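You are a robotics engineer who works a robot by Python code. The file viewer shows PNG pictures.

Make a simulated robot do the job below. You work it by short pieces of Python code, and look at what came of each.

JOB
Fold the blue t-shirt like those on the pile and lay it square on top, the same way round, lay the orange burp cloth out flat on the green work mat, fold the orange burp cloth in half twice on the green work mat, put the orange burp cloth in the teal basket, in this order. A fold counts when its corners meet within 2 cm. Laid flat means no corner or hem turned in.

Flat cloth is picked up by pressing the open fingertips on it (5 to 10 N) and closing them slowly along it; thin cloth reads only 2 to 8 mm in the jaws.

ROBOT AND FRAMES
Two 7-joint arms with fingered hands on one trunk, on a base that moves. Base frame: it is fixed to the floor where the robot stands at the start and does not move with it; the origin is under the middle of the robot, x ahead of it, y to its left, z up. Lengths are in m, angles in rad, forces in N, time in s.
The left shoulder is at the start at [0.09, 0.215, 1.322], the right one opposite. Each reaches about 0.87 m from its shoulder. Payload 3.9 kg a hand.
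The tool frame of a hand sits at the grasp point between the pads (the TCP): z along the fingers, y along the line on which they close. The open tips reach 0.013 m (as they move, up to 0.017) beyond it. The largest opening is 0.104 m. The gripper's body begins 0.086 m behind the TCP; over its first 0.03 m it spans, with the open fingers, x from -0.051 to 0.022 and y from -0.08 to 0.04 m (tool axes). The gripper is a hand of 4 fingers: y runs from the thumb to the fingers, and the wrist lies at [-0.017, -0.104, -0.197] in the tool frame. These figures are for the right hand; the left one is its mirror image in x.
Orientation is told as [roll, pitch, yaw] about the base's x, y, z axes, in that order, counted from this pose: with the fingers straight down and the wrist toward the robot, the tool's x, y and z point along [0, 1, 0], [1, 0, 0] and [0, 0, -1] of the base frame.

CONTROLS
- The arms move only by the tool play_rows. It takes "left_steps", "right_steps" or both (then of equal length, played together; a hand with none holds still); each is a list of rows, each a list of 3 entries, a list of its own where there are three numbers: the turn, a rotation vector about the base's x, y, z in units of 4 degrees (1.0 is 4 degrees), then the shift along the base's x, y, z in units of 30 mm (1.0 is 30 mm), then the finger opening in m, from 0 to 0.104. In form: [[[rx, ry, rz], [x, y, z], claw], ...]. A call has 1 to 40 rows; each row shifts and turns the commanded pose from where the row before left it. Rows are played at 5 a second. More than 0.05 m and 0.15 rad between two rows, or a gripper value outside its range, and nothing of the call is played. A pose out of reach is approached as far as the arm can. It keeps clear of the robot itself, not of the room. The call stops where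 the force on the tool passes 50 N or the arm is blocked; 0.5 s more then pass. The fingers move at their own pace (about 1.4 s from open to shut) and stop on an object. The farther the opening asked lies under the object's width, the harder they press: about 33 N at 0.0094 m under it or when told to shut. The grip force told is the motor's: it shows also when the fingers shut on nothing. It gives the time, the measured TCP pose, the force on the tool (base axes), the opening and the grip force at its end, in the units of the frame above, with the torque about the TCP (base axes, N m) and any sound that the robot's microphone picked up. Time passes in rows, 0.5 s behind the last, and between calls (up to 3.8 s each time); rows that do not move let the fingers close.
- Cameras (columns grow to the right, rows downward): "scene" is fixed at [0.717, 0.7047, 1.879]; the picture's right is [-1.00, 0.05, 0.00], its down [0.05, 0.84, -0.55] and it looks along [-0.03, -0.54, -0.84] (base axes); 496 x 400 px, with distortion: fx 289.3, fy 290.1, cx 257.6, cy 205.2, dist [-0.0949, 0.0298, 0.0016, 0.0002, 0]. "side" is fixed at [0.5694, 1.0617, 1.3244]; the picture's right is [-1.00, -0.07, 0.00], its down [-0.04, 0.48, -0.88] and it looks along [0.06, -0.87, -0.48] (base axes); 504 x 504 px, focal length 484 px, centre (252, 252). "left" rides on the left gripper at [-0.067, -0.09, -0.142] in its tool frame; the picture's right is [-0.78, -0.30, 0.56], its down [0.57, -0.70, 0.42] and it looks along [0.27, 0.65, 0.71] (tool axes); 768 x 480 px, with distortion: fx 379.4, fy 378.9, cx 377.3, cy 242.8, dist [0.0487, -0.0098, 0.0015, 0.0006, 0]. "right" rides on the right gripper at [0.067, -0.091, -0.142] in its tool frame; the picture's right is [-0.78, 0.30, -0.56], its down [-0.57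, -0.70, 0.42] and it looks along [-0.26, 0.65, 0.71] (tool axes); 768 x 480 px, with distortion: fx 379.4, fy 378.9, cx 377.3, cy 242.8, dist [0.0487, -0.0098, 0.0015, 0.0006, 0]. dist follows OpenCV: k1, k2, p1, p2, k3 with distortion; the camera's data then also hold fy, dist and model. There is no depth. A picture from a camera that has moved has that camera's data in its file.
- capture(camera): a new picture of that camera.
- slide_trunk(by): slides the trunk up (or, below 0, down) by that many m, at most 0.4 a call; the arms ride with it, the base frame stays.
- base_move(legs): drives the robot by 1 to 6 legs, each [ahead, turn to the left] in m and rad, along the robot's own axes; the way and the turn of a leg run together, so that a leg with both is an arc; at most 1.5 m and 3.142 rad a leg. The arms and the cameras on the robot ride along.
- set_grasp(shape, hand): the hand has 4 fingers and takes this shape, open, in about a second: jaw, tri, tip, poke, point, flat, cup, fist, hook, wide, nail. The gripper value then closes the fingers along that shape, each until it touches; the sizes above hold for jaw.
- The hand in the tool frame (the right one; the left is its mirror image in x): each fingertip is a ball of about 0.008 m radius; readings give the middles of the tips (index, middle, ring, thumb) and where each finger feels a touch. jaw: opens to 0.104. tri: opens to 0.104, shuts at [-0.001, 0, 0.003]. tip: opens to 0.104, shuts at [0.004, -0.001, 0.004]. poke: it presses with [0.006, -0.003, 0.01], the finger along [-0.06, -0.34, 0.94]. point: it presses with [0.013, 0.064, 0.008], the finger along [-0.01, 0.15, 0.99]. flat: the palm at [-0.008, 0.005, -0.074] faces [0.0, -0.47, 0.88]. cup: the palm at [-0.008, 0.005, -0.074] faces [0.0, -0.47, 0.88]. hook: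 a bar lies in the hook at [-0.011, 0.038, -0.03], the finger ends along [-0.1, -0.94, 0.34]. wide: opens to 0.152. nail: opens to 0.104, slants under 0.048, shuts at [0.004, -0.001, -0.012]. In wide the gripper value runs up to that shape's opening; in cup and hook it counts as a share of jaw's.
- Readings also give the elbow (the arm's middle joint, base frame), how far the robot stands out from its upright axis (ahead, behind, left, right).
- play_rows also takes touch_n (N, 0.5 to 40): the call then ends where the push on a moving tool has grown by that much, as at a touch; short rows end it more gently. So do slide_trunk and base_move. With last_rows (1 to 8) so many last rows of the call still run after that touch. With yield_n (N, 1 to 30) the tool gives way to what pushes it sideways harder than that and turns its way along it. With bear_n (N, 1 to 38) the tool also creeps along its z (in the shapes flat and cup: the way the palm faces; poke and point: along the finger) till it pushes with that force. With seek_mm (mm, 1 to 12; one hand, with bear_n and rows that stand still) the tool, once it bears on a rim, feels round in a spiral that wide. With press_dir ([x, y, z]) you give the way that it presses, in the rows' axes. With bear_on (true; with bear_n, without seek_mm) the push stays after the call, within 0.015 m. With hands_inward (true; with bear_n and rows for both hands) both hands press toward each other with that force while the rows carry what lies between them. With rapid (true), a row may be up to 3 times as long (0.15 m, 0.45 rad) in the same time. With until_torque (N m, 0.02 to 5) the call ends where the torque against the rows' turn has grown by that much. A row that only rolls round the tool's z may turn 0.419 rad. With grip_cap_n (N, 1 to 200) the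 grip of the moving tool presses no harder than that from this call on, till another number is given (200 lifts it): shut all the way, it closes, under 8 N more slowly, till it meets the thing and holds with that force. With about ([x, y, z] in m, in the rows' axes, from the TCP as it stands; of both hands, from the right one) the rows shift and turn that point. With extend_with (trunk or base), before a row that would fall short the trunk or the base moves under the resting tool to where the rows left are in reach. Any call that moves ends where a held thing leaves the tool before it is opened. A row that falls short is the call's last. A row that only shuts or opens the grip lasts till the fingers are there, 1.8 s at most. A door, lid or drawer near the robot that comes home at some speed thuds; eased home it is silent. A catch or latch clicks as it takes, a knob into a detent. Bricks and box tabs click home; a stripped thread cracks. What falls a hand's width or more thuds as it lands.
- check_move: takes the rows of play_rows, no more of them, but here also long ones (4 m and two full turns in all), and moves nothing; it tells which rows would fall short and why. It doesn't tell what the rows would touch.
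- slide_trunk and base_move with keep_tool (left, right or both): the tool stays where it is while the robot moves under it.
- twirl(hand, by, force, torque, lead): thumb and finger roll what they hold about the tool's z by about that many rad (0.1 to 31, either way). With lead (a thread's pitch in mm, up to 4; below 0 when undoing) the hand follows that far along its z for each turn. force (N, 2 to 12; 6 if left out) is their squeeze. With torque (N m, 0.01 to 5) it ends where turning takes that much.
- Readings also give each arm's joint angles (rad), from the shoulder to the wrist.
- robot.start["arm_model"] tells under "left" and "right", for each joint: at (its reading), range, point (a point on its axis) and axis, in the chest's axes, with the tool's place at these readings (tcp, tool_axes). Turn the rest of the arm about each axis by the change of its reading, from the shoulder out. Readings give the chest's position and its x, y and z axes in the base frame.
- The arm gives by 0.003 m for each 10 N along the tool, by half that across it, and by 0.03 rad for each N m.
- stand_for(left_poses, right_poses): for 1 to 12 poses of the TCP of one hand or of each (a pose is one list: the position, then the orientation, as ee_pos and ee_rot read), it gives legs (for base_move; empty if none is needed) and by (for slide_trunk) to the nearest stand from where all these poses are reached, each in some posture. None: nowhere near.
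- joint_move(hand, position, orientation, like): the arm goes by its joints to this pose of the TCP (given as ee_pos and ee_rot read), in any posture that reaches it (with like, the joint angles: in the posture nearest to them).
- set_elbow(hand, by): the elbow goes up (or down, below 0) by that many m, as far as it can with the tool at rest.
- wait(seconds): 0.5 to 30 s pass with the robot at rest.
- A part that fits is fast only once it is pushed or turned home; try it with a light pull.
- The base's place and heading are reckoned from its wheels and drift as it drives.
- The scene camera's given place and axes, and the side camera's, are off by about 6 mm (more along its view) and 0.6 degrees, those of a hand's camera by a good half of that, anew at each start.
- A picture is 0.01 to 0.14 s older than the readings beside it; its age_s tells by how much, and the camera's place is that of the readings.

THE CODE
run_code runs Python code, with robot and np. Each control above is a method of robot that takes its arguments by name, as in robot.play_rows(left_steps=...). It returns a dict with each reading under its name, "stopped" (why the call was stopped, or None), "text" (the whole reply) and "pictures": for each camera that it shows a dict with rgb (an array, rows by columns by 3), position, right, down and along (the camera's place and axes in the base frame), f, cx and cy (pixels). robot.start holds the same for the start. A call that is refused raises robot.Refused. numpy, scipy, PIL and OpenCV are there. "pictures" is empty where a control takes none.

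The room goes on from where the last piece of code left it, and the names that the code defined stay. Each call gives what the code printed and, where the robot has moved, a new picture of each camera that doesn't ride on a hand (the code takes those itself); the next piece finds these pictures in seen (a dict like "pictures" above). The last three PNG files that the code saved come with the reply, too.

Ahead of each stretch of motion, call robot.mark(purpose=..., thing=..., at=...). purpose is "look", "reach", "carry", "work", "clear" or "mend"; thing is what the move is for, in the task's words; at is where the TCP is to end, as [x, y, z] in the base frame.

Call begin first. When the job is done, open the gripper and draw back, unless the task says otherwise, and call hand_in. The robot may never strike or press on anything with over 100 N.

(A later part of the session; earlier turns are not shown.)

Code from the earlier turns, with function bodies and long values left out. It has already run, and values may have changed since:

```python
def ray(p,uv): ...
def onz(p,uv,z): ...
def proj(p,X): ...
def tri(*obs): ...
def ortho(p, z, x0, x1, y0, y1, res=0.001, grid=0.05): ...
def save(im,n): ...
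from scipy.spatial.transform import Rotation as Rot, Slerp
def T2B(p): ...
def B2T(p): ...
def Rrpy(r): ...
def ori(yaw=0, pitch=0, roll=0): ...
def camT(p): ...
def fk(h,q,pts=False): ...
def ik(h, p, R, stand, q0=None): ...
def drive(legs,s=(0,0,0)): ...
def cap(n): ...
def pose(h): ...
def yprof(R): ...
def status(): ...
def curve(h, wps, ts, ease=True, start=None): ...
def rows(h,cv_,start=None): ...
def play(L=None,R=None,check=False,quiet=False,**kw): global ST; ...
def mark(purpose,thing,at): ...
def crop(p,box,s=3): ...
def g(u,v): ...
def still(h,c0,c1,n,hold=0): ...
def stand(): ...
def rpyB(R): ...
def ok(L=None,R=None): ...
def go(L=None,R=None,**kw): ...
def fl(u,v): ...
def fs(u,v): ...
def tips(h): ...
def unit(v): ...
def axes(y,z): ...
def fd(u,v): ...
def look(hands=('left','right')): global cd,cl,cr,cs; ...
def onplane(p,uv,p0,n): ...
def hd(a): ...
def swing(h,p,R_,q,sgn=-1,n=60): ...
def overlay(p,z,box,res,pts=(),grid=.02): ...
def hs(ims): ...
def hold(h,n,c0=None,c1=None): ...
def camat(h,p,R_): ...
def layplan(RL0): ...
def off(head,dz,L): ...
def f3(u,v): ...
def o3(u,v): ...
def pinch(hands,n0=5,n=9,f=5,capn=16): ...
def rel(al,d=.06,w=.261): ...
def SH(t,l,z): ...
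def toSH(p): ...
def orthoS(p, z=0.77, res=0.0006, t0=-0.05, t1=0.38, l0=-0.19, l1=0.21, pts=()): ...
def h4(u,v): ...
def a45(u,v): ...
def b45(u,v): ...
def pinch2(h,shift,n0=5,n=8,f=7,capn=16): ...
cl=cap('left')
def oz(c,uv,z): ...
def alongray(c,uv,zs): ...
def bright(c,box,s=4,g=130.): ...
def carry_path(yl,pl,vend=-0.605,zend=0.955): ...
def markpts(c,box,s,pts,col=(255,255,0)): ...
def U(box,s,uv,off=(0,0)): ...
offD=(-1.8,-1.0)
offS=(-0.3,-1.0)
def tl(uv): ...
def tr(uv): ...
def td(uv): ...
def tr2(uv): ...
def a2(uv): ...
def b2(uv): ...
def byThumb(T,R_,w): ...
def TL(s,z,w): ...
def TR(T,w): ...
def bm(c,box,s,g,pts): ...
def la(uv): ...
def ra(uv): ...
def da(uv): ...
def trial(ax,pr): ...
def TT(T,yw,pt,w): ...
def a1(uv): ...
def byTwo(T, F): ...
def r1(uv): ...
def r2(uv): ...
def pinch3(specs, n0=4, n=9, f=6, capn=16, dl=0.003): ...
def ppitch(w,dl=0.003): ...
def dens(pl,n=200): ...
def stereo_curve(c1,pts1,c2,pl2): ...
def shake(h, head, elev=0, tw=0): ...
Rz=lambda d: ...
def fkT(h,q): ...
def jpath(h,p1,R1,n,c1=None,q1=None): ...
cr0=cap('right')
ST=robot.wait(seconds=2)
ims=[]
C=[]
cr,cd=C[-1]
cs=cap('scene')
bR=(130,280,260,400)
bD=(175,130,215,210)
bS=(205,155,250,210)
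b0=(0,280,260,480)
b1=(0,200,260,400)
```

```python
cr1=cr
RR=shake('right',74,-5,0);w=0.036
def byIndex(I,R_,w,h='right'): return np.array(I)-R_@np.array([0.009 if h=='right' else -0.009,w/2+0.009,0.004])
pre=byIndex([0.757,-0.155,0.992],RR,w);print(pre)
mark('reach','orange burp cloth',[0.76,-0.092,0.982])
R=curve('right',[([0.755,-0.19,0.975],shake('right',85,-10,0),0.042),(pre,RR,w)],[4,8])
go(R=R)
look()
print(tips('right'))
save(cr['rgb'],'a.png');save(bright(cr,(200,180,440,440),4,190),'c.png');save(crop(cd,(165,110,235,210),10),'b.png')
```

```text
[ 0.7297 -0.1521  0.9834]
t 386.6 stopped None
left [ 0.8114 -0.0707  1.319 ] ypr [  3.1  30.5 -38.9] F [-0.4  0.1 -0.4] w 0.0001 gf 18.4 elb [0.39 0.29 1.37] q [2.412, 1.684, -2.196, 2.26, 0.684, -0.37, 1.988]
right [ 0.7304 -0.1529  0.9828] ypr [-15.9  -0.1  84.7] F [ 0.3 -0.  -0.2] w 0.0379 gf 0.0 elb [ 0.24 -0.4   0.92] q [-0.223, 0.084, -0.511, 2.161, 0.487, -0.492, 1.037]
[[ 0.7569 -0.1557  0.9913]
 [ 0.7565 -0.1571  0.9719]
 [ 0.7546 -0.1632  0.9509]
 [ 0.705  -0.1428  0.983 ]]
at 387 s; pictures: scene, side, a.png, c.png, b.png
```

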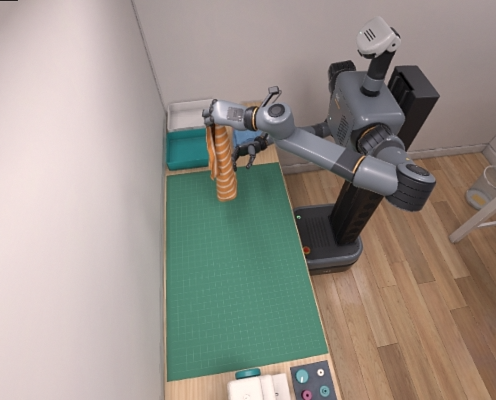

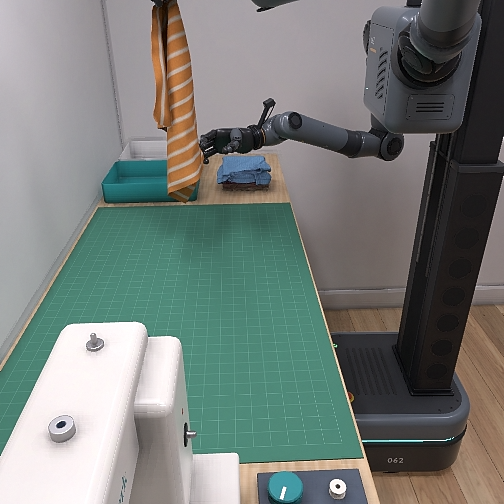

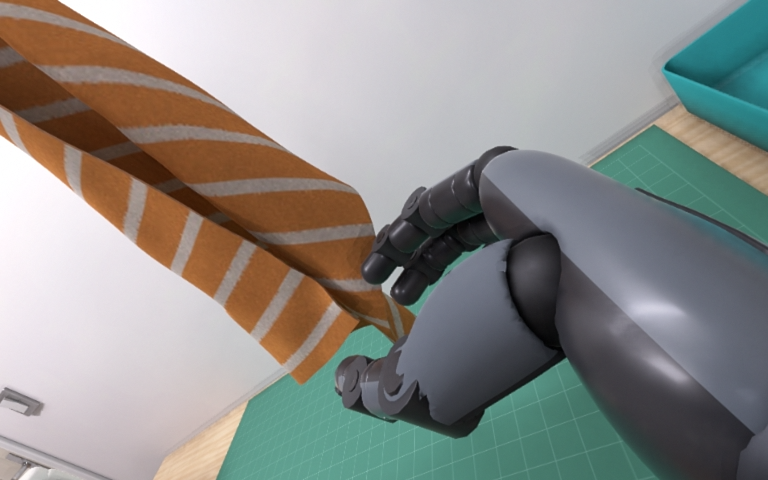

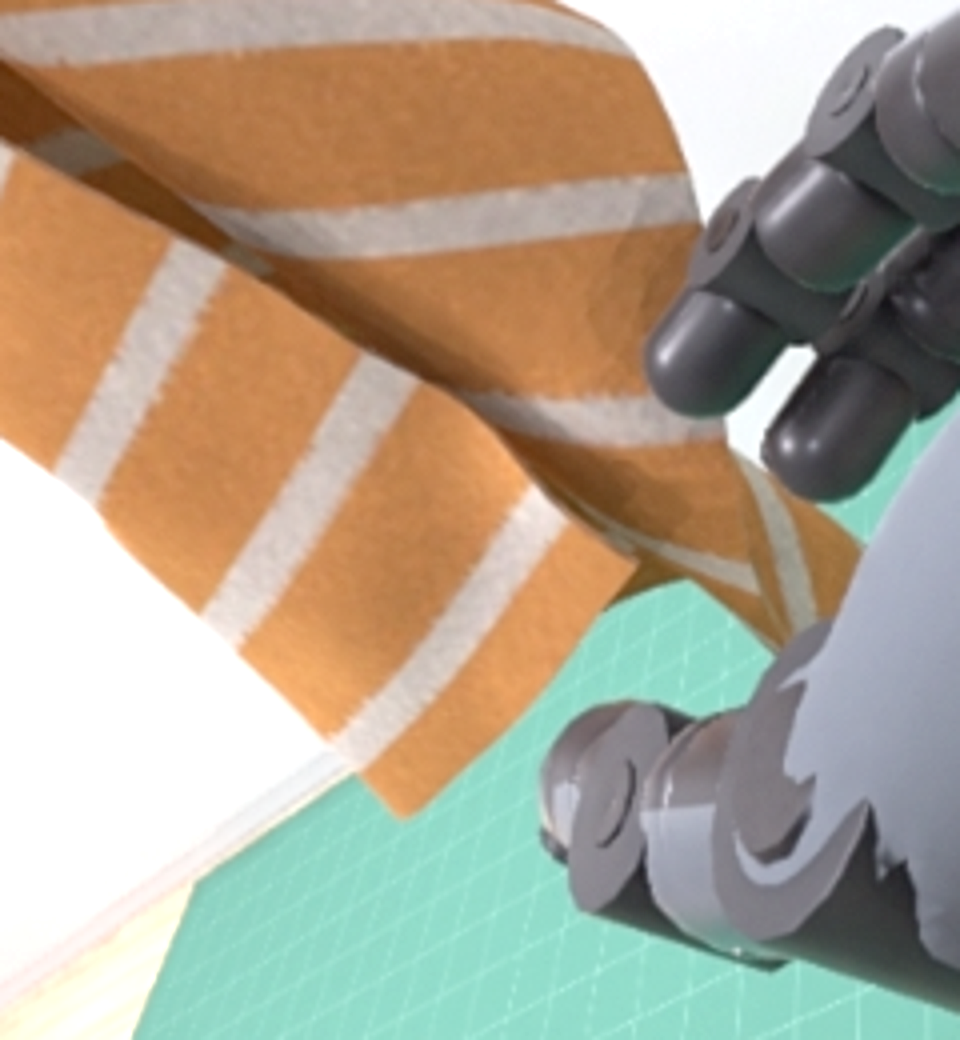

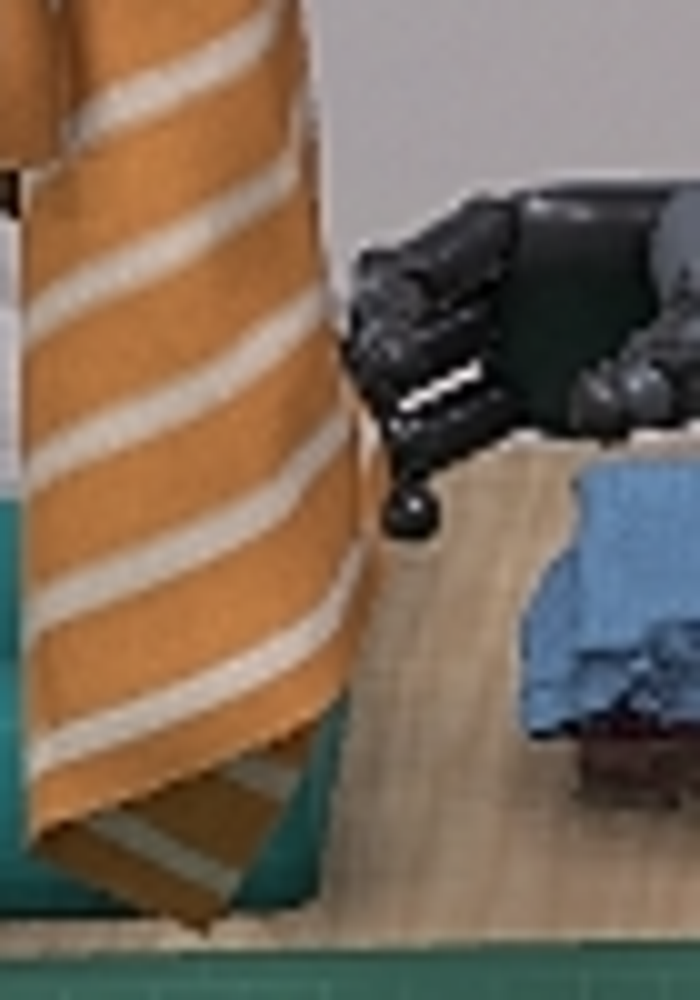

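```python
b2=(200,180,440,440)
for nm,a,b in [('D',U(bR,4,(338,387)),(637,565)),('s1',U(bR,4,(257,320)),(550,498)),('s2',U(b1,3,(490,365)),(390,365)),('s3',U(b1,3,(338,265)),(200,250))]:
    print(nm,tri((cr1,a),(cr,U(b2,4,b))))
for nm,a,b in [('p1',(716,140),(692,198)),('p2',(721,305),(722,420)),('p3',(720,455),(755,575))]:
    print(nm,tri((cr1,U(b1,3,a)),(cr,U(b2,4,b))))
for nm,pr_,pl_ in [('st1',[(640,500),(690,555),(750,578)],None)]:pass
for o in stereo_curve(cr,[U(b2,4,q) for q in [(500,410),(560,420),(620,420),(680,420)]],cr1,[U(b1,3,q) for q in [(400,235),(450,275),(520,292),(620,300),(721,305)]]):print('mid',o)
for o in stereo_curve(cr,[U(b2,4,q) for q in [(600,518),(650,545),(700,562)]],cr1,[U(b1,3,q) for q in [(590,395),(640,430),(680,447),(720,455)]]):print('low',o)
```

```text
D (array([ 0.7549, -0.1225,  0.9721]), [array([-0.1, -0.1]), array([0.2, 0.1])])
s1 (array([ 0.7567, -0.1214,  0.9876]), [array([-0.4, -0.4]), array([0.6, 0.3])])
s2 (array([ 0.765 , -0.1162,  1.0142]), [array([-1.7, -1.4]), array([1.8, 1.1])])
s3 (array([ 0.7656, -0.1121,  1.044 ]), [array([-1.4, -1. ]), array([1.4, 0.9])])
p1 (array([ 0.8133, -0.1412,  1.0014]), [array([12.8, 17.1]), array([-14.2, -13.1])])
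p2 (array([ 0.793 , -0.1245,  0.9757]), [array([11. , 15.5]), array([-14.1, -12.1])])
p3 (array([ 0.7711, -0.1206,  0.9585]), [array([ 7.9, 11.2]), array([-11.1,  -8.6])])
mid (array([ 0.7993, -0.0919,  0.986 ]), np.float64(0.0), np.int64(171))
mid (array([ 0.8047, -0.0936,  0.9763]), np.float64(0.002), np.int64(199))
mid (array([ 0.8008, -0.1049,  0.9756]), np.float64(0.0105), np.int64(199))
mid (array([ 0.7963, -0.1164,  0.9755]), np.float64(0.0186), np.int64(199))
low (array([ 0.7723, -0.1099,  0.9723]), np.float64(0.0), np.int64(136))
low (array([ 0.7757, -0.1085,  0.9617]), np.float64(0.0009), np.int64(199))
low (array([ 0.7738, -0.1134,  0.9595]), np.float64(0.009), np.int64(199))
at 387 s; pictures: none, as the robot has not moved
```

```python
for nm,a,b in [('p1',(721,305),(692,198)),('p2',(720,455),(722,420)),('p3',(727,505),(755,575))]:
    print(nm,tri((cr1,U(b1,3,a)),(cr,U(b2,4,b))))
for o in stereo_curve(cr,[U(b2,4,q) for q in [(220,215),(280,235),(380,232),(500,218),(600,205)]],cr1,[U(b1,3,q) for q in [(400,235),(450,275),(520,292),(620,300),(721,305)]]):print('mid',o)
for o in stereo_curve(cr,[U(b2,4,q) for q in [(470,400),(500,410),(560,420),(620,420),(680,420)]],cr1,[U(b1,3,q) for q in [(590,395),(640,430),(680,447),(720,455)]]):print('low',o)
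for o in stereo_curve(cr,[U(b2,4,q) for q in [(510,555),(460,630),(400,700)]],cr1,[U(bR,4,q) for q in [(257,320),(235,325),(222,322)]]):print('flap',o)
print(proj(cr1,np.array([[0.764,-0.122,0.99],[0.768,-0.122,0.99],[0.764,-0.122,0.97],[0.768,-0.122,0.97]])))
```

```text
p1 (array([ 0.7882, -0.1549,  0.9973]), [array([-0., -0.]), array([ 0., -0.])])
p2 (array([ 0.7703, -0.1403,  0.9749]), [array([0.2, 0.2]), array([-0.2, -0.2])])
p3 (array([ 0.765 , -0.1253,  0.9575]), [array([4.1, 5.3]), array([-5.6, -3.9])])
mid (array([ 0.7755, -0.1107,  1.0422]), np.float64(0.0058), np.int64(0))
mid (array([ 0.7746, -0.1148,  1.0374]), np.float64(0.0), np.int64(8))
mid (array([ 0.7727, -0.1275,  1.0283]), np.float64(0.0), np.int64(47))
mid (array([ 0.7765, -0.1392,  1.0174]), np.float64(0.0001), np.int64(100))
mid (array([ 0.782 , -0.1478,  1.0076]), np.float64(0.0001), np.int64(150))
low (array([ 0.7706, -0.1153,  0.9981]), np.float64(0.007), np.int64(0))
low (array([ 0.7701, -0.1172,  0.9964]), np.float64(0.0025), np.int64(0))
low (array([ 0.7689, -0.1234,  0.991 ]), np.float64(0.0), np.int64(41))
low (array([ 0.768 , -0.1308,  0.9857]), np.float64(0.0001), np.int64(96))
low (array([ 0.7687, -0.1369,  0.9796]), np.float64(0.0), np.int64(155))
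flap (array([ 0.7564, -0.1083,  0.9846]), np.float64(0.0), np.int64(90))
flap (array([ 0.7581, -0.0879,  0.9784]), np.float64(0.0), np.int64(106))
flap (array([ 0.7591, -0.0656,  0.9738]), np.float64(0.0), np.int64(194))
[[199.1709 345.3016]
 [203.9111 339.1453]
 [226.5423 363.4047]
 [230.8247 357.3076]]
at 387 s; pictures: none, as the robot has not moved
```

```python
R=curve('right',[(byIndex([0.7675,-0.130,0.992],RR,w),RR,w),(byIndex([0.771,-0.101,0.993],RR,w),RR,w)],[4,8])
go(R=R)
look()
print(tips('right'))
save(bright(cr,(200,180,480,440),4,190),'c.png');save(crop(cd,(155,110,235,210),10),'b.png')
```

```text
t 388.7 stopped None
left [ 0.8113 -0.0706  1.319 ] ypr [  3.1  30.5 -38.9] F [-0.2  1.  -0.4] w 0.0001 gf 17.6 elb [0.39 0.29 1.37] q [2.409, 1.684, -2.196, 2.26, 0.679, -0.37, 1.993]
right [ 0.743  -0.097   0.9847] ypr [-15.8  -0.2  85.1] F [-0.3  0.  -0.1] w 0.0379 gf 0.0 elb [ 0.27 -0.38  0.92] q [-0.141, 0.007, -0.62, 2.019, 0.244, -0.421, 1.22]
[[ 0.7695 -0.0997  0.9932]
 [ 0.7691 -0.101   0.9738]
 [ 0.7672 -0.107   0.9528]
 [ 0.7176 -0.0868  0.9849]]
at 390 s; pictures: scene, side, c.png, b.png
```

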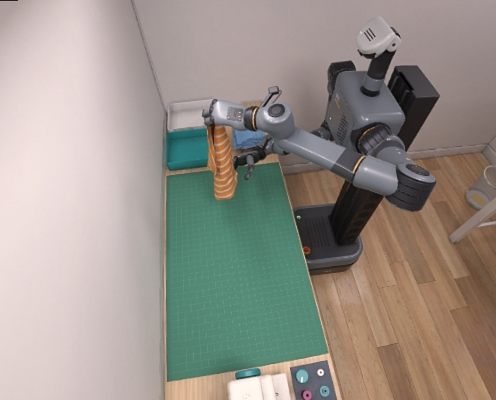

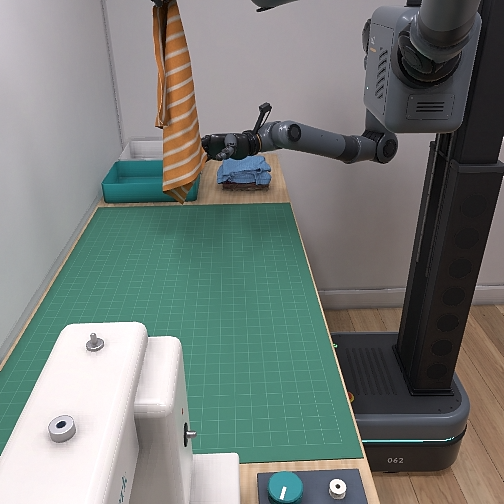

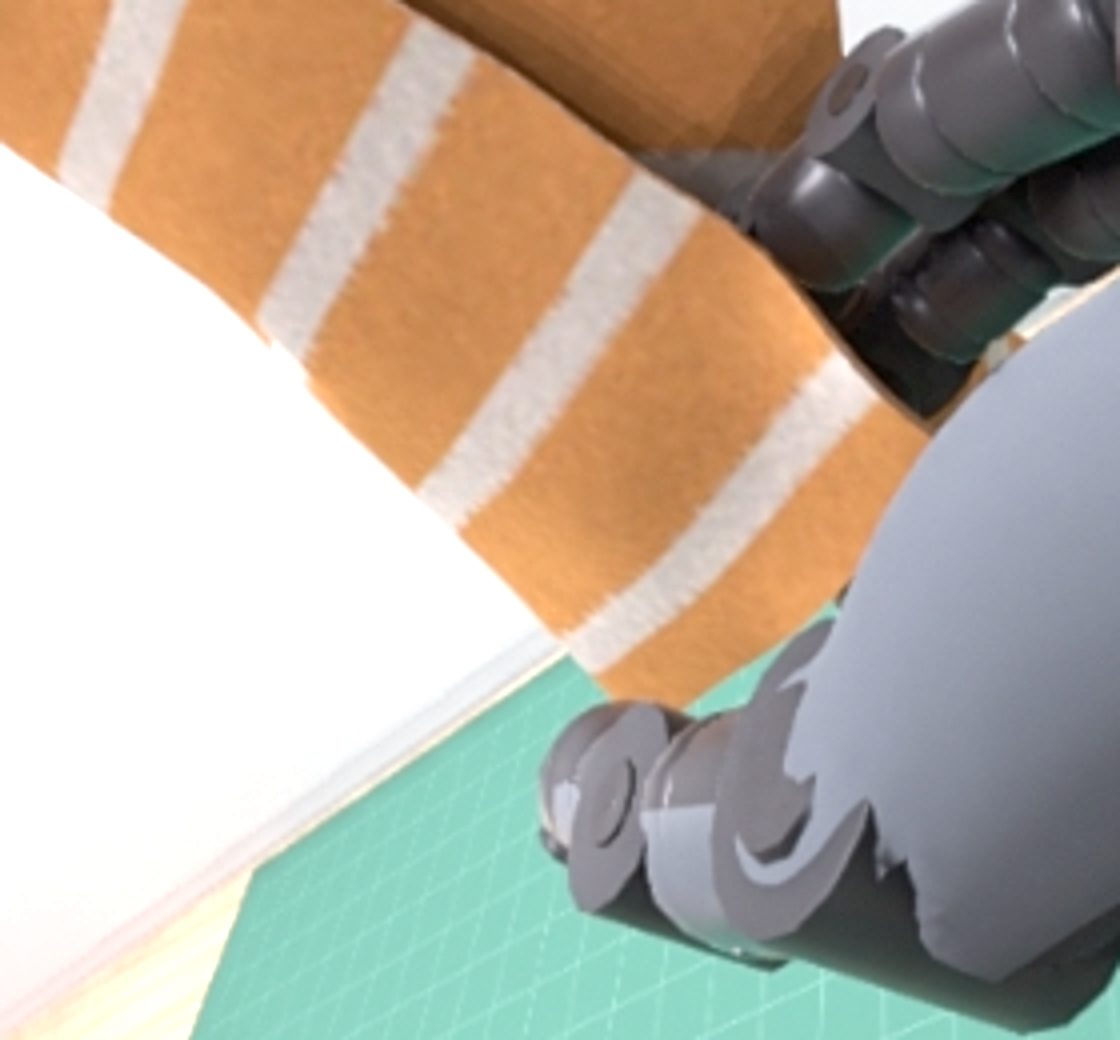

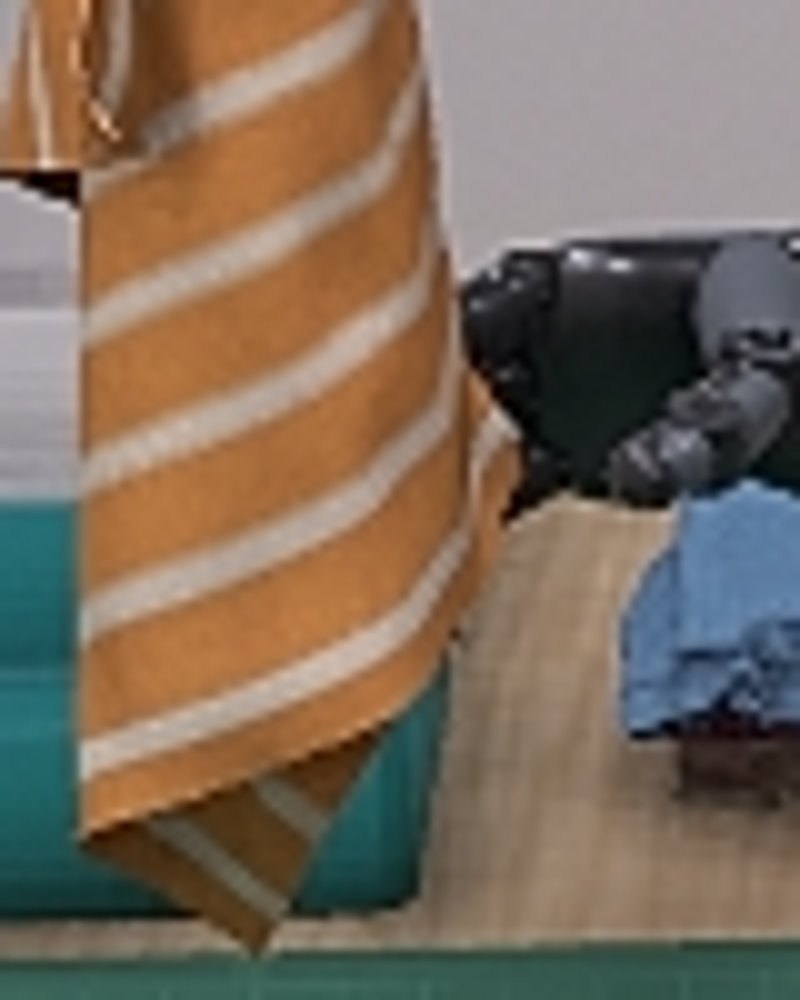

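```python
p,R_=pose('right');b3=(200,180,480,440)
s1=np.array(onplane(cr,U(b3,4,(858,375)),p+R_[:,1]*0.014,R_[:,1])).ravel();print(R_.T@(s1-p))
G=p+R_@np.array([0.002,0.008,0.0])
R=curve('right',[(G,R_,0),(G,R_,0)],[6,8])
go(R=R,grip_cap_n=18)
print(ST['right_fingertips'])
look()
save(bright(cr,(200,180,480,440),4,190),'c.png');save(crop(cd,(155,110,235,210),10),'b.png')
```

```text
[ 0.      0.014  -0.0235]
t 394.4 stopped None
left [ 0.8113 -0.0705  1.319 ] ypr [  3.1  30.5 -38.9] F [ 0.8 -0.6 -0.1] w 0.0001 gf 18.1 elb [0.39 0.29 1.37] q [2.409, 1.684, -2.196, 2.26, 0.679, -0.37, 1.993]
right [ 0.7494 -0.0995  0.9879] ypr [-15.8  -0.2  85.1] F [-0.6 -0.6  1.2] w 0.0 gf 18.3 elb [ 0.27 -0.38  0.92] q [-0.117, 0.01, -0.604, 2.011, 0.258, -0.429, 1.225]
[[0.0063, 0.0041, 0.0042], [-0.0112, 0.0031, 0.0051], [-0.0284, 0.0012, 0.0001], [0.0, -0.0095, 0.0047]]
at 395 s; pictures: scene, side, c.png, b.png
```

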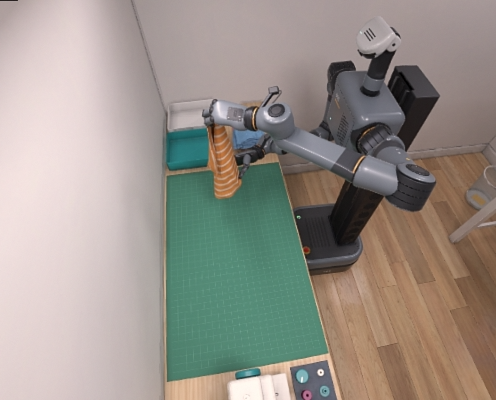

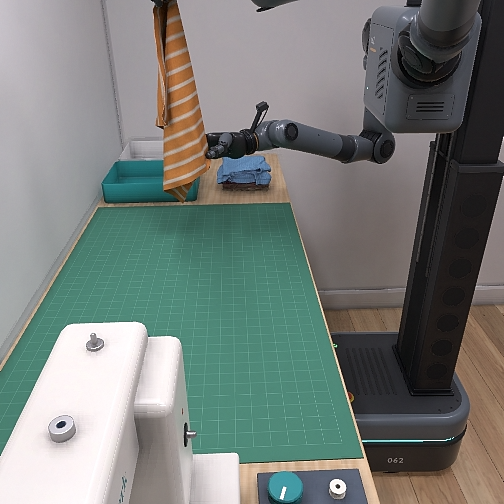

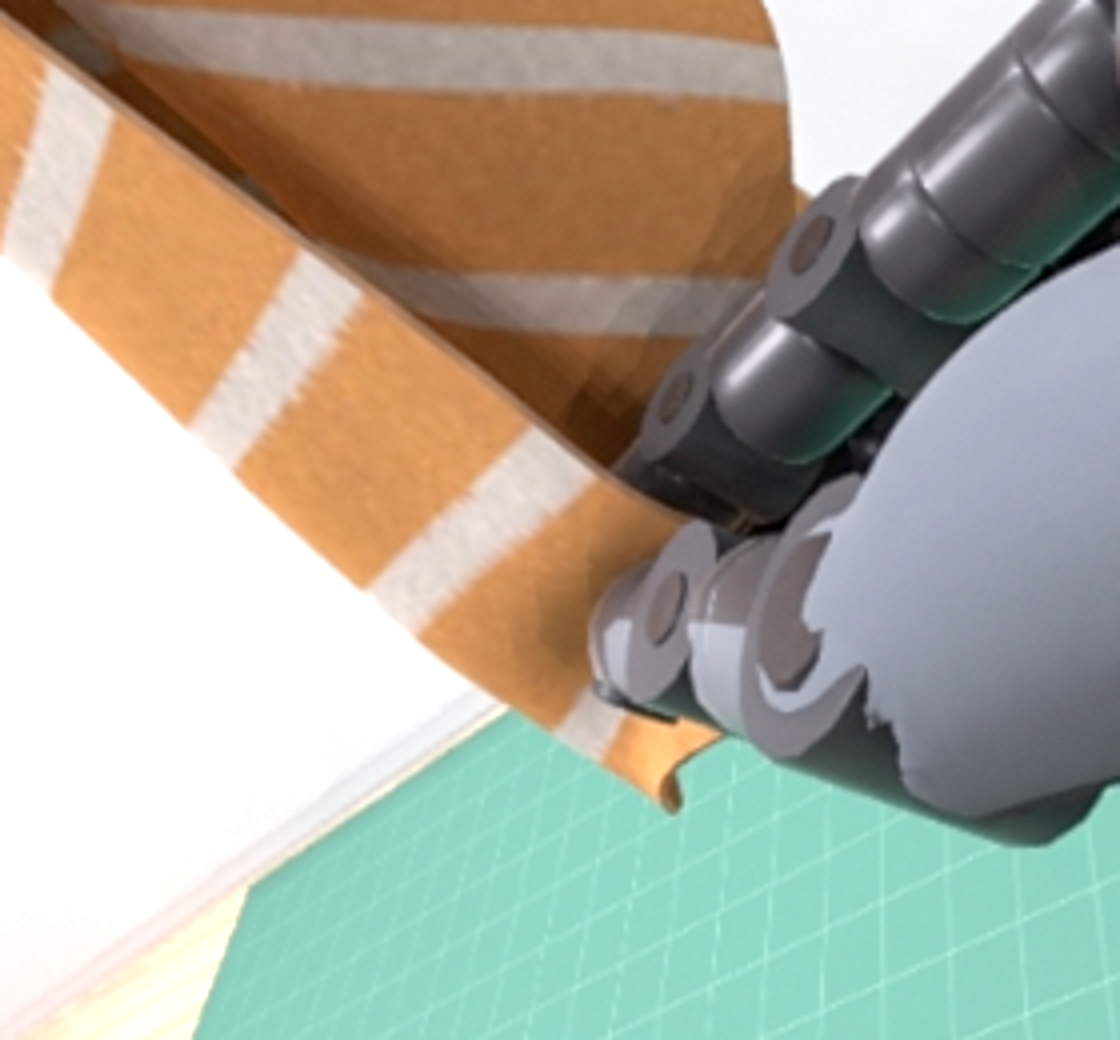

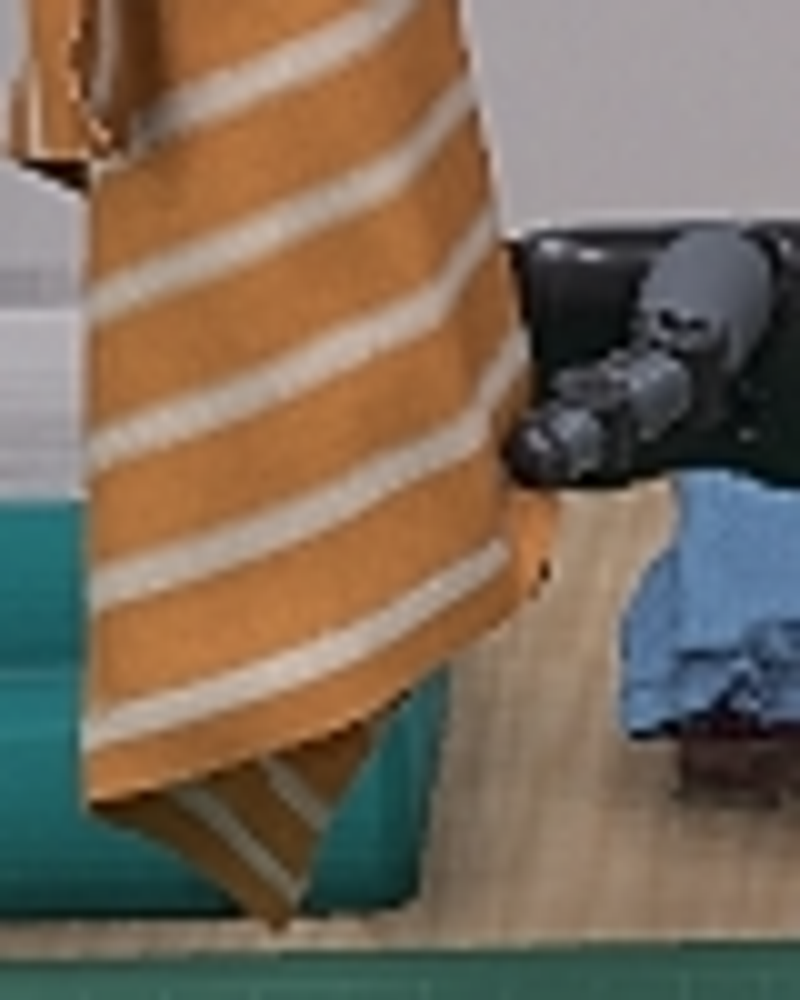

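```python
pl,Rl=pose('left');pr,Rr=pose('right')
c0=(pl+pr)/2;d0=unit(pl-pr);c1=np.array([0.87,-0.08,1.075]);d1=np.array([0,1.,0])
n=18;L=[];R=[]
RL3=ori(-12,25,-15);RR3=ori(12,25,15)
sl=Slerp([0,1],Rot.from_matrix([Rl,RL3]));sr=Slerp([0,1],Rot.from_matrix([Rr,RR3]))
for k in range(1,n+1):
    s=k/n;s=0.3*s+0.7*s*s*(3-2*s)
    d=unit(d0*np.sin((1-s)*np.pi/2)+d1*np.sin(s*np.pi/2));D_=0.336-0.015*np.sin(np.pi*s)
    c=c0+(c1-c0)*s
    L.append((c+d*D_/2,sl([s]).as_matrix()[0],0));R.append((c-d*D_/2,sr([s]).as_matrix()[0],0))
play(L,R,check=True)
nl=curve('left',[([0.63,0.088,0.785],ori(-12,30),0)],[10],start=L[-1][:2]);nr=curve('right',[([0.63,-0.248,0.785],ori(12,30),0)],[10],start=R[-1][:2])
print(ok(L+nl,R+nr))
```

```text
left_steps 18 max step 0.022525838733680973 max turn 0.028884737301641674
right_steps 18 max step 0.016159927083853182 max turn 0.09488735275917584
every row is in reach
left fingertips at the last pose, as now bent (base frame): [[0.858, 0.173, 1.076], [0.864, 0.19, 1.071], [0.861, 0.209, 1.069], [0.852, 0.184, 1.071]]
right fingertips at the last pose, as now bent (base frame): [[0.894, -0.144, 1.074], [0.901, -0.16, 1.069], [0.905, -0.178, 1.068], [0.886, -0.153, 1.067]]
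True
at 395 s; pictures: scene, side
```

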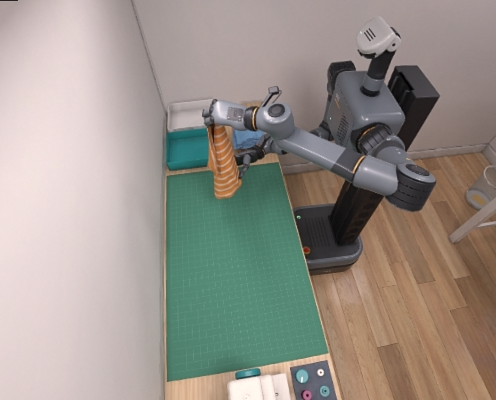

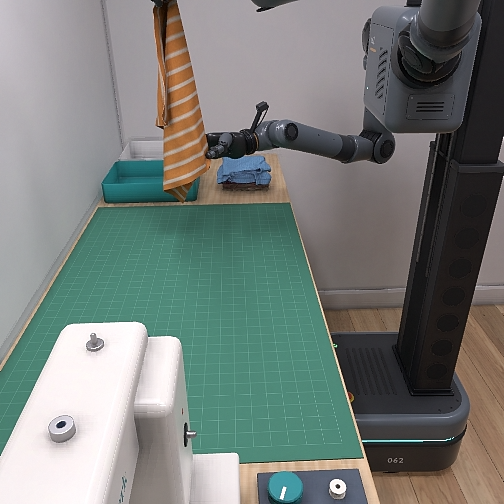

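```python
c1=np.array([0.92,-0.08,1.06]);L=[];R=[]
for k in range(1,n+1):
    s=k/n;s=0.3*s+0.7*s*s*(3-2*s)
    d=unit(d0*np.sin((1-s)*np.pi/2)+d1*np.sin(s*np.pi/2));D_=0.336-0.015*np.sin(np.pi*s)
    c=c0+(c1-c0)*s
    L.append((c+d*D_/2,sl([s]).as_matrix()[0],0));R.append((c-d*D_/2,sr([s]).as_matrix()[0],0))
mark('work','orange burp cloth',c1)
go(L,R)
look()
save(hs([cl['rgb'],cr['rgb']]),'a.png');save(hs([crop(cd,(60,40,260,290),4),crop(cs,(150,120,270,270),1000/150)]),'b.png')
```

```text
t 398.9 stopped None
left [0.9191 0.0891 1.0603] ypr [-11.6  25.3 -15.1] F [ 0.4 -0.3  0.1] w 0.0001 gf 17.8 elb [0.44 0.31 1.27] q [1.34, 1.536, -1.669, 1.773, 0.466, -0.052, 1.532]
right [ 0.9213 -0.2478  1.0588] ypr [11.9 25.2 15.2] F [-0.3 -0.2  0.5] w 0.0 gf 17.8 elb [ 0.5  -0.55  1.08] q [0.777, 0.742, -0.695, 1.78, 0.552, -0.831, 0.855]
at 400 s; pictures: scene, side, a.png, b.png
```

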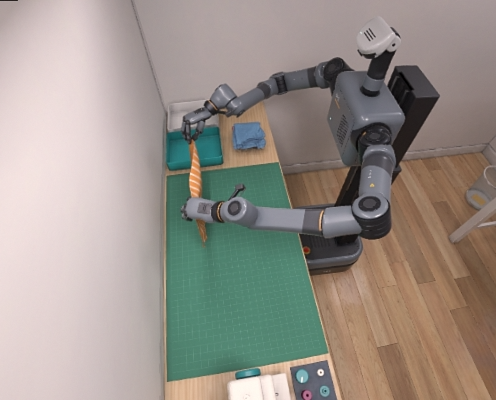

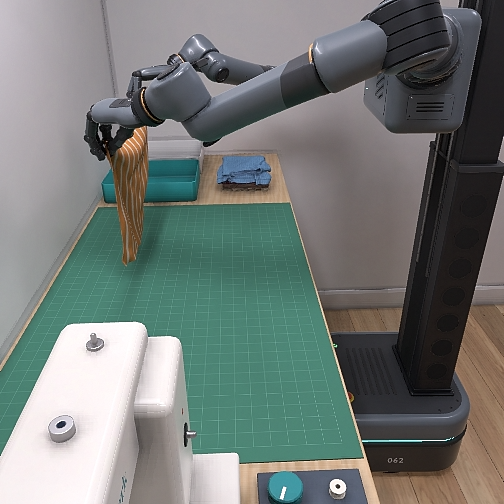

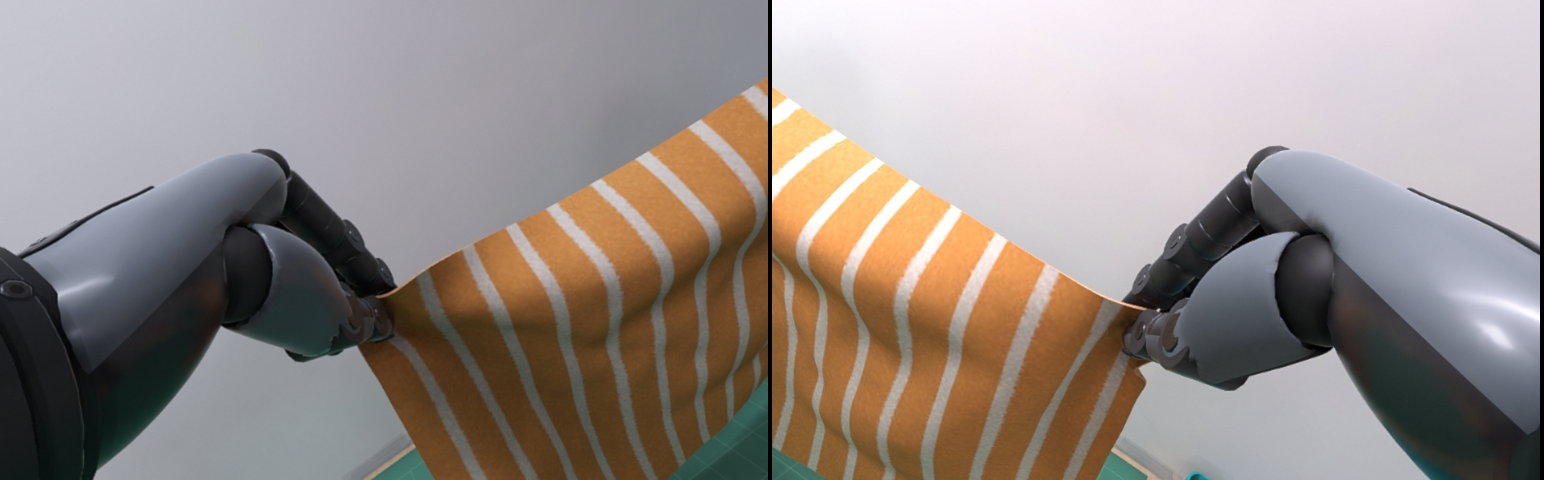

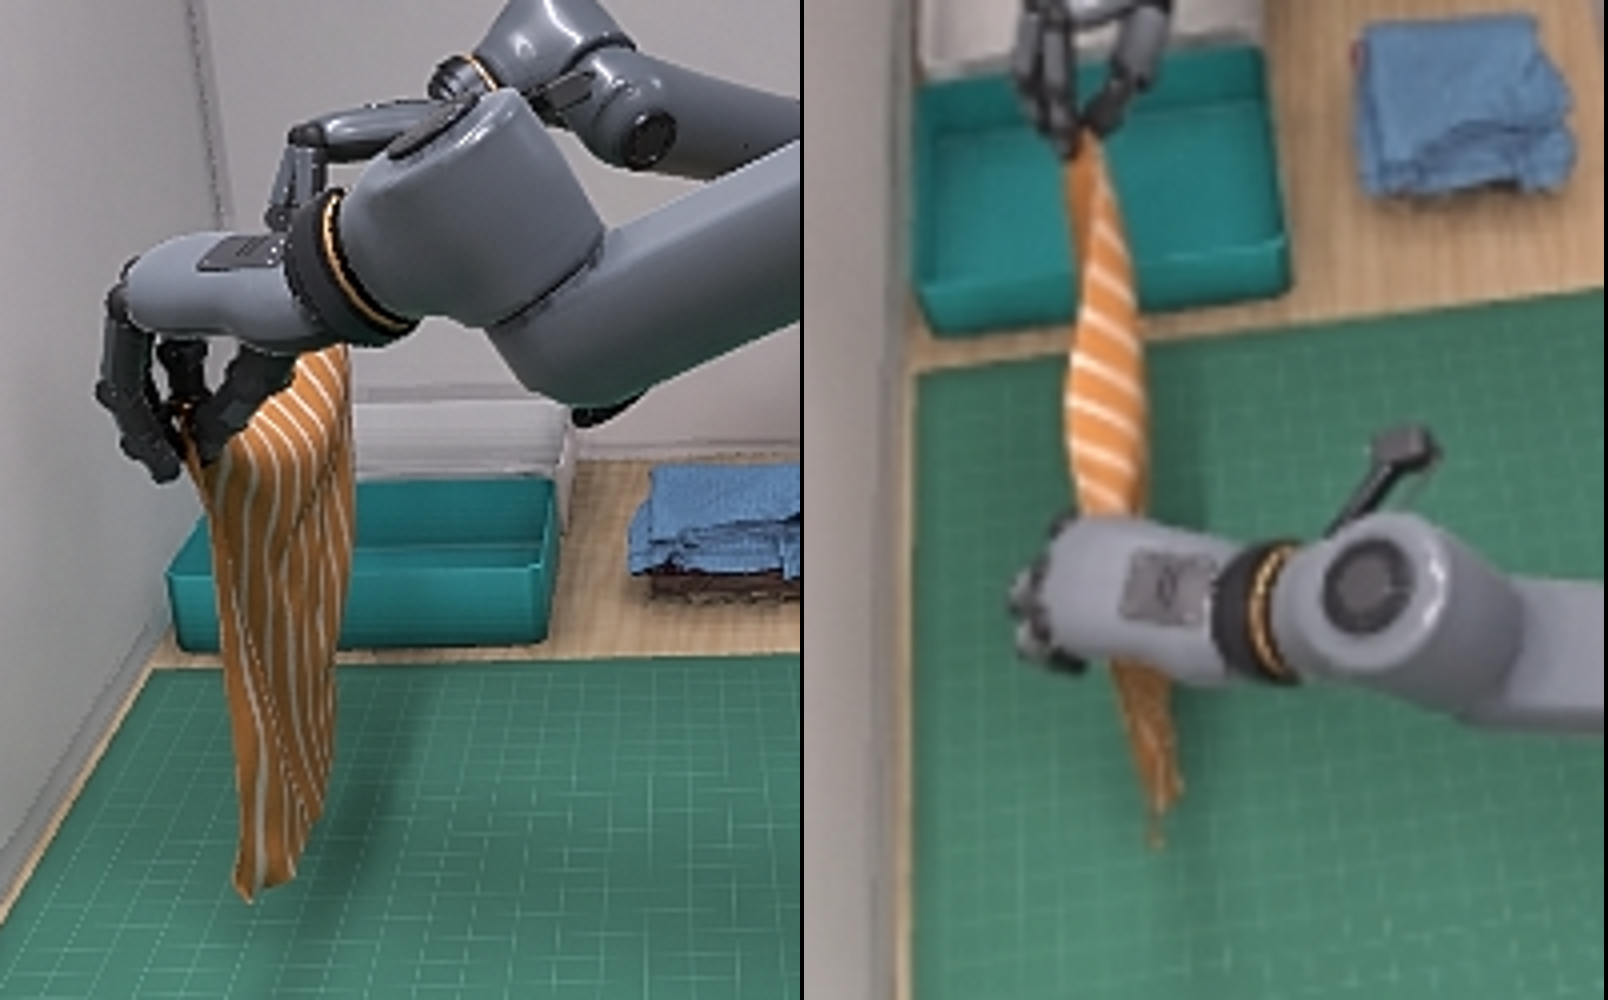

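```python
def two(path,ts,half,vc,oL,oR,cl_=None):
    L=curve('left',[([u,vc+hf,z],o,c) for (u,z),hf,o,c in zip(path,half,oL,cl_)],ts)
    R=curve('right',[([u,vc-hf,z],o,c) for (u,z),hf,o,c in zip(path,half,oR,cl_)],ts)
    return L,R
path=[(0.895,0.995),(0.78,0.895),(0.675,0.808),(0.625,0.786)]
oL=[ori(-12,27,-12),ori(-12,30,-8),ori(-12,30,-3),ori(-12,28,0)];oR=[ori(12,27,12),ori(12,30,8),ori(12,30,3),ori(12,28,0)]
L,R=two(path,[5,12,19,24],[0.169,0.170,0.170,0.170],-0.08,oL,oR,[0]*4)
mark('work','orange burp cloth',[0.625,-0.08,0.786])
go(L,R)
look()
save(hs([cl['rgb'],cr['rgb']]),'a.png');save(hs([overlay(cs,0.765,(0.5,1.0,-0.36,0.2),0.0007,grid=.05),overlay(cd,0.765,(0.5,1.0,-0.36,0.2),0.0007,grid=.05)]),'b.png')
```

```text
t 405.1 stopped None
left [0.6247 0.0889 0.7879] ypr [-12.1  27.9   0.1] F [ 0.4 -0.7 -0.2] w 0.0001 gf 17.5 elb [0.13 0.21 1.02] q [-0.714, 0.635, -0.232, 2.007, -0.948, -0.065, 1.381]
right [ 0.6265 -0.2499  0.7852] ypr [12.5 28.2 -0.1] F [0.4 0.2 0.8] w 0.0 gf 17.9 elb [ 0.17 -0.5   0.96] q [-0.429, 0.49, -0.754, 1.993, -1.014, -0.506, 1.234]
at 405 s; pictures: scene, side, a.png, b.png
```

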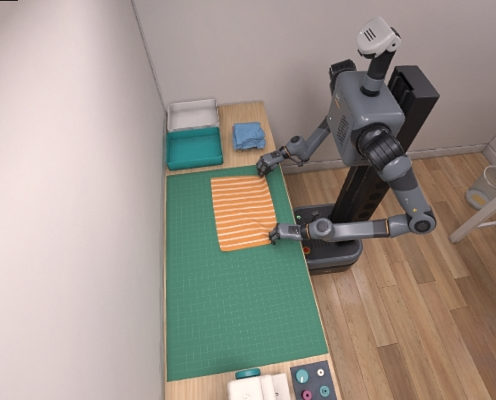

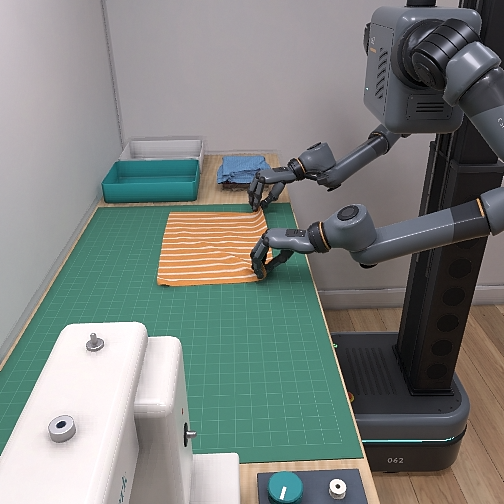

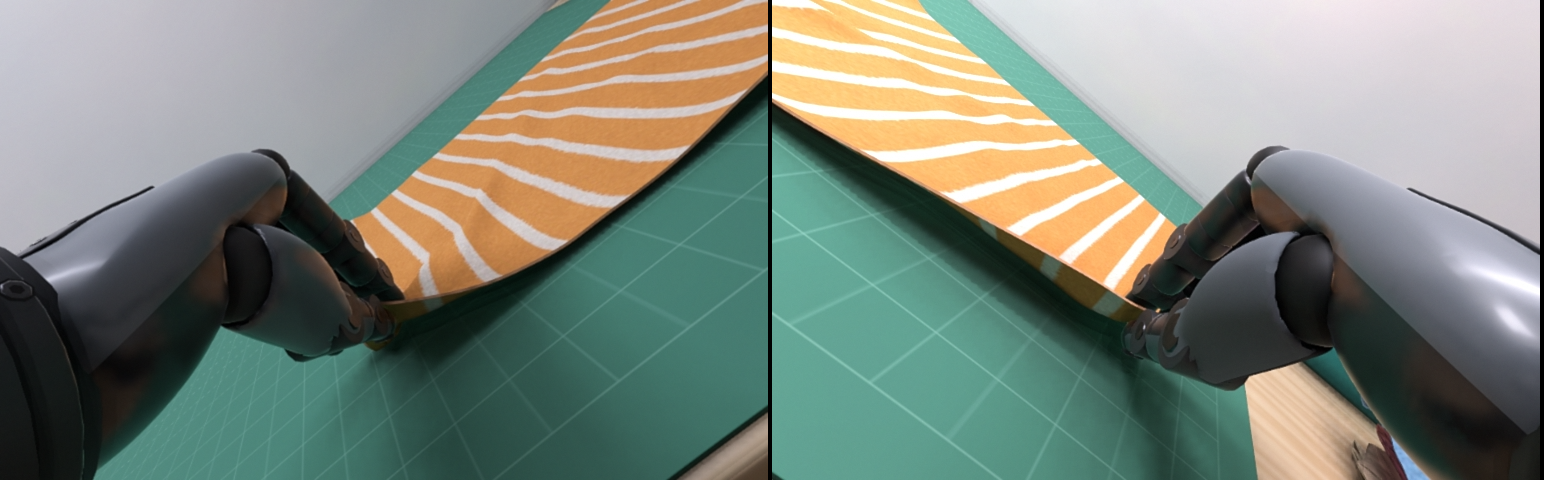

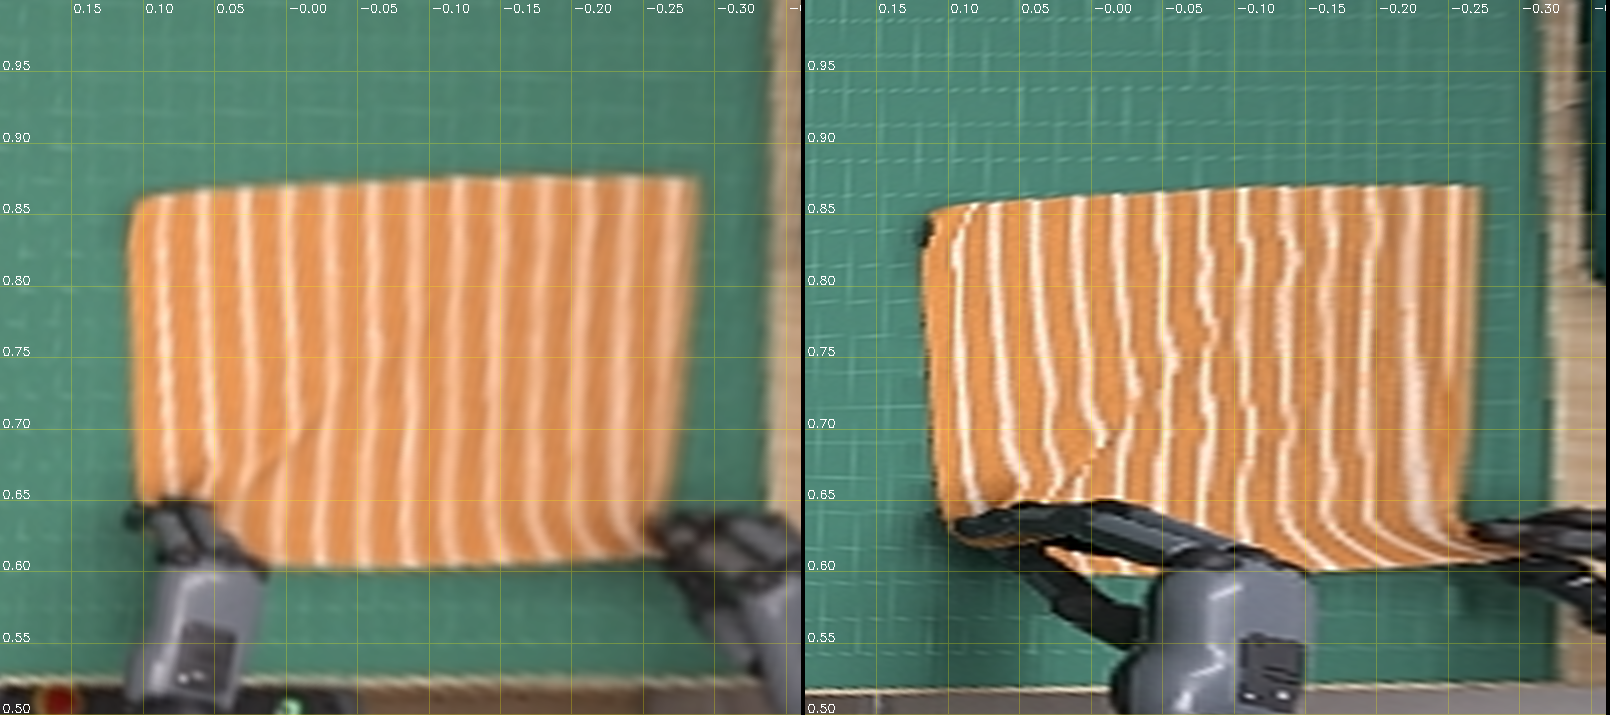

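```python
save(crop(cd,(148,265,198,295),20),'a.png');save(crop(cs,(208,232,248,258),24),'b.png');save(hs([crop(cl,(330,190,410,270),8),crop(cr,(0,0,200,100),6.4)]),'c.png')
```

```text
at 405 s; pictures: a.png, b.png, c.png
```

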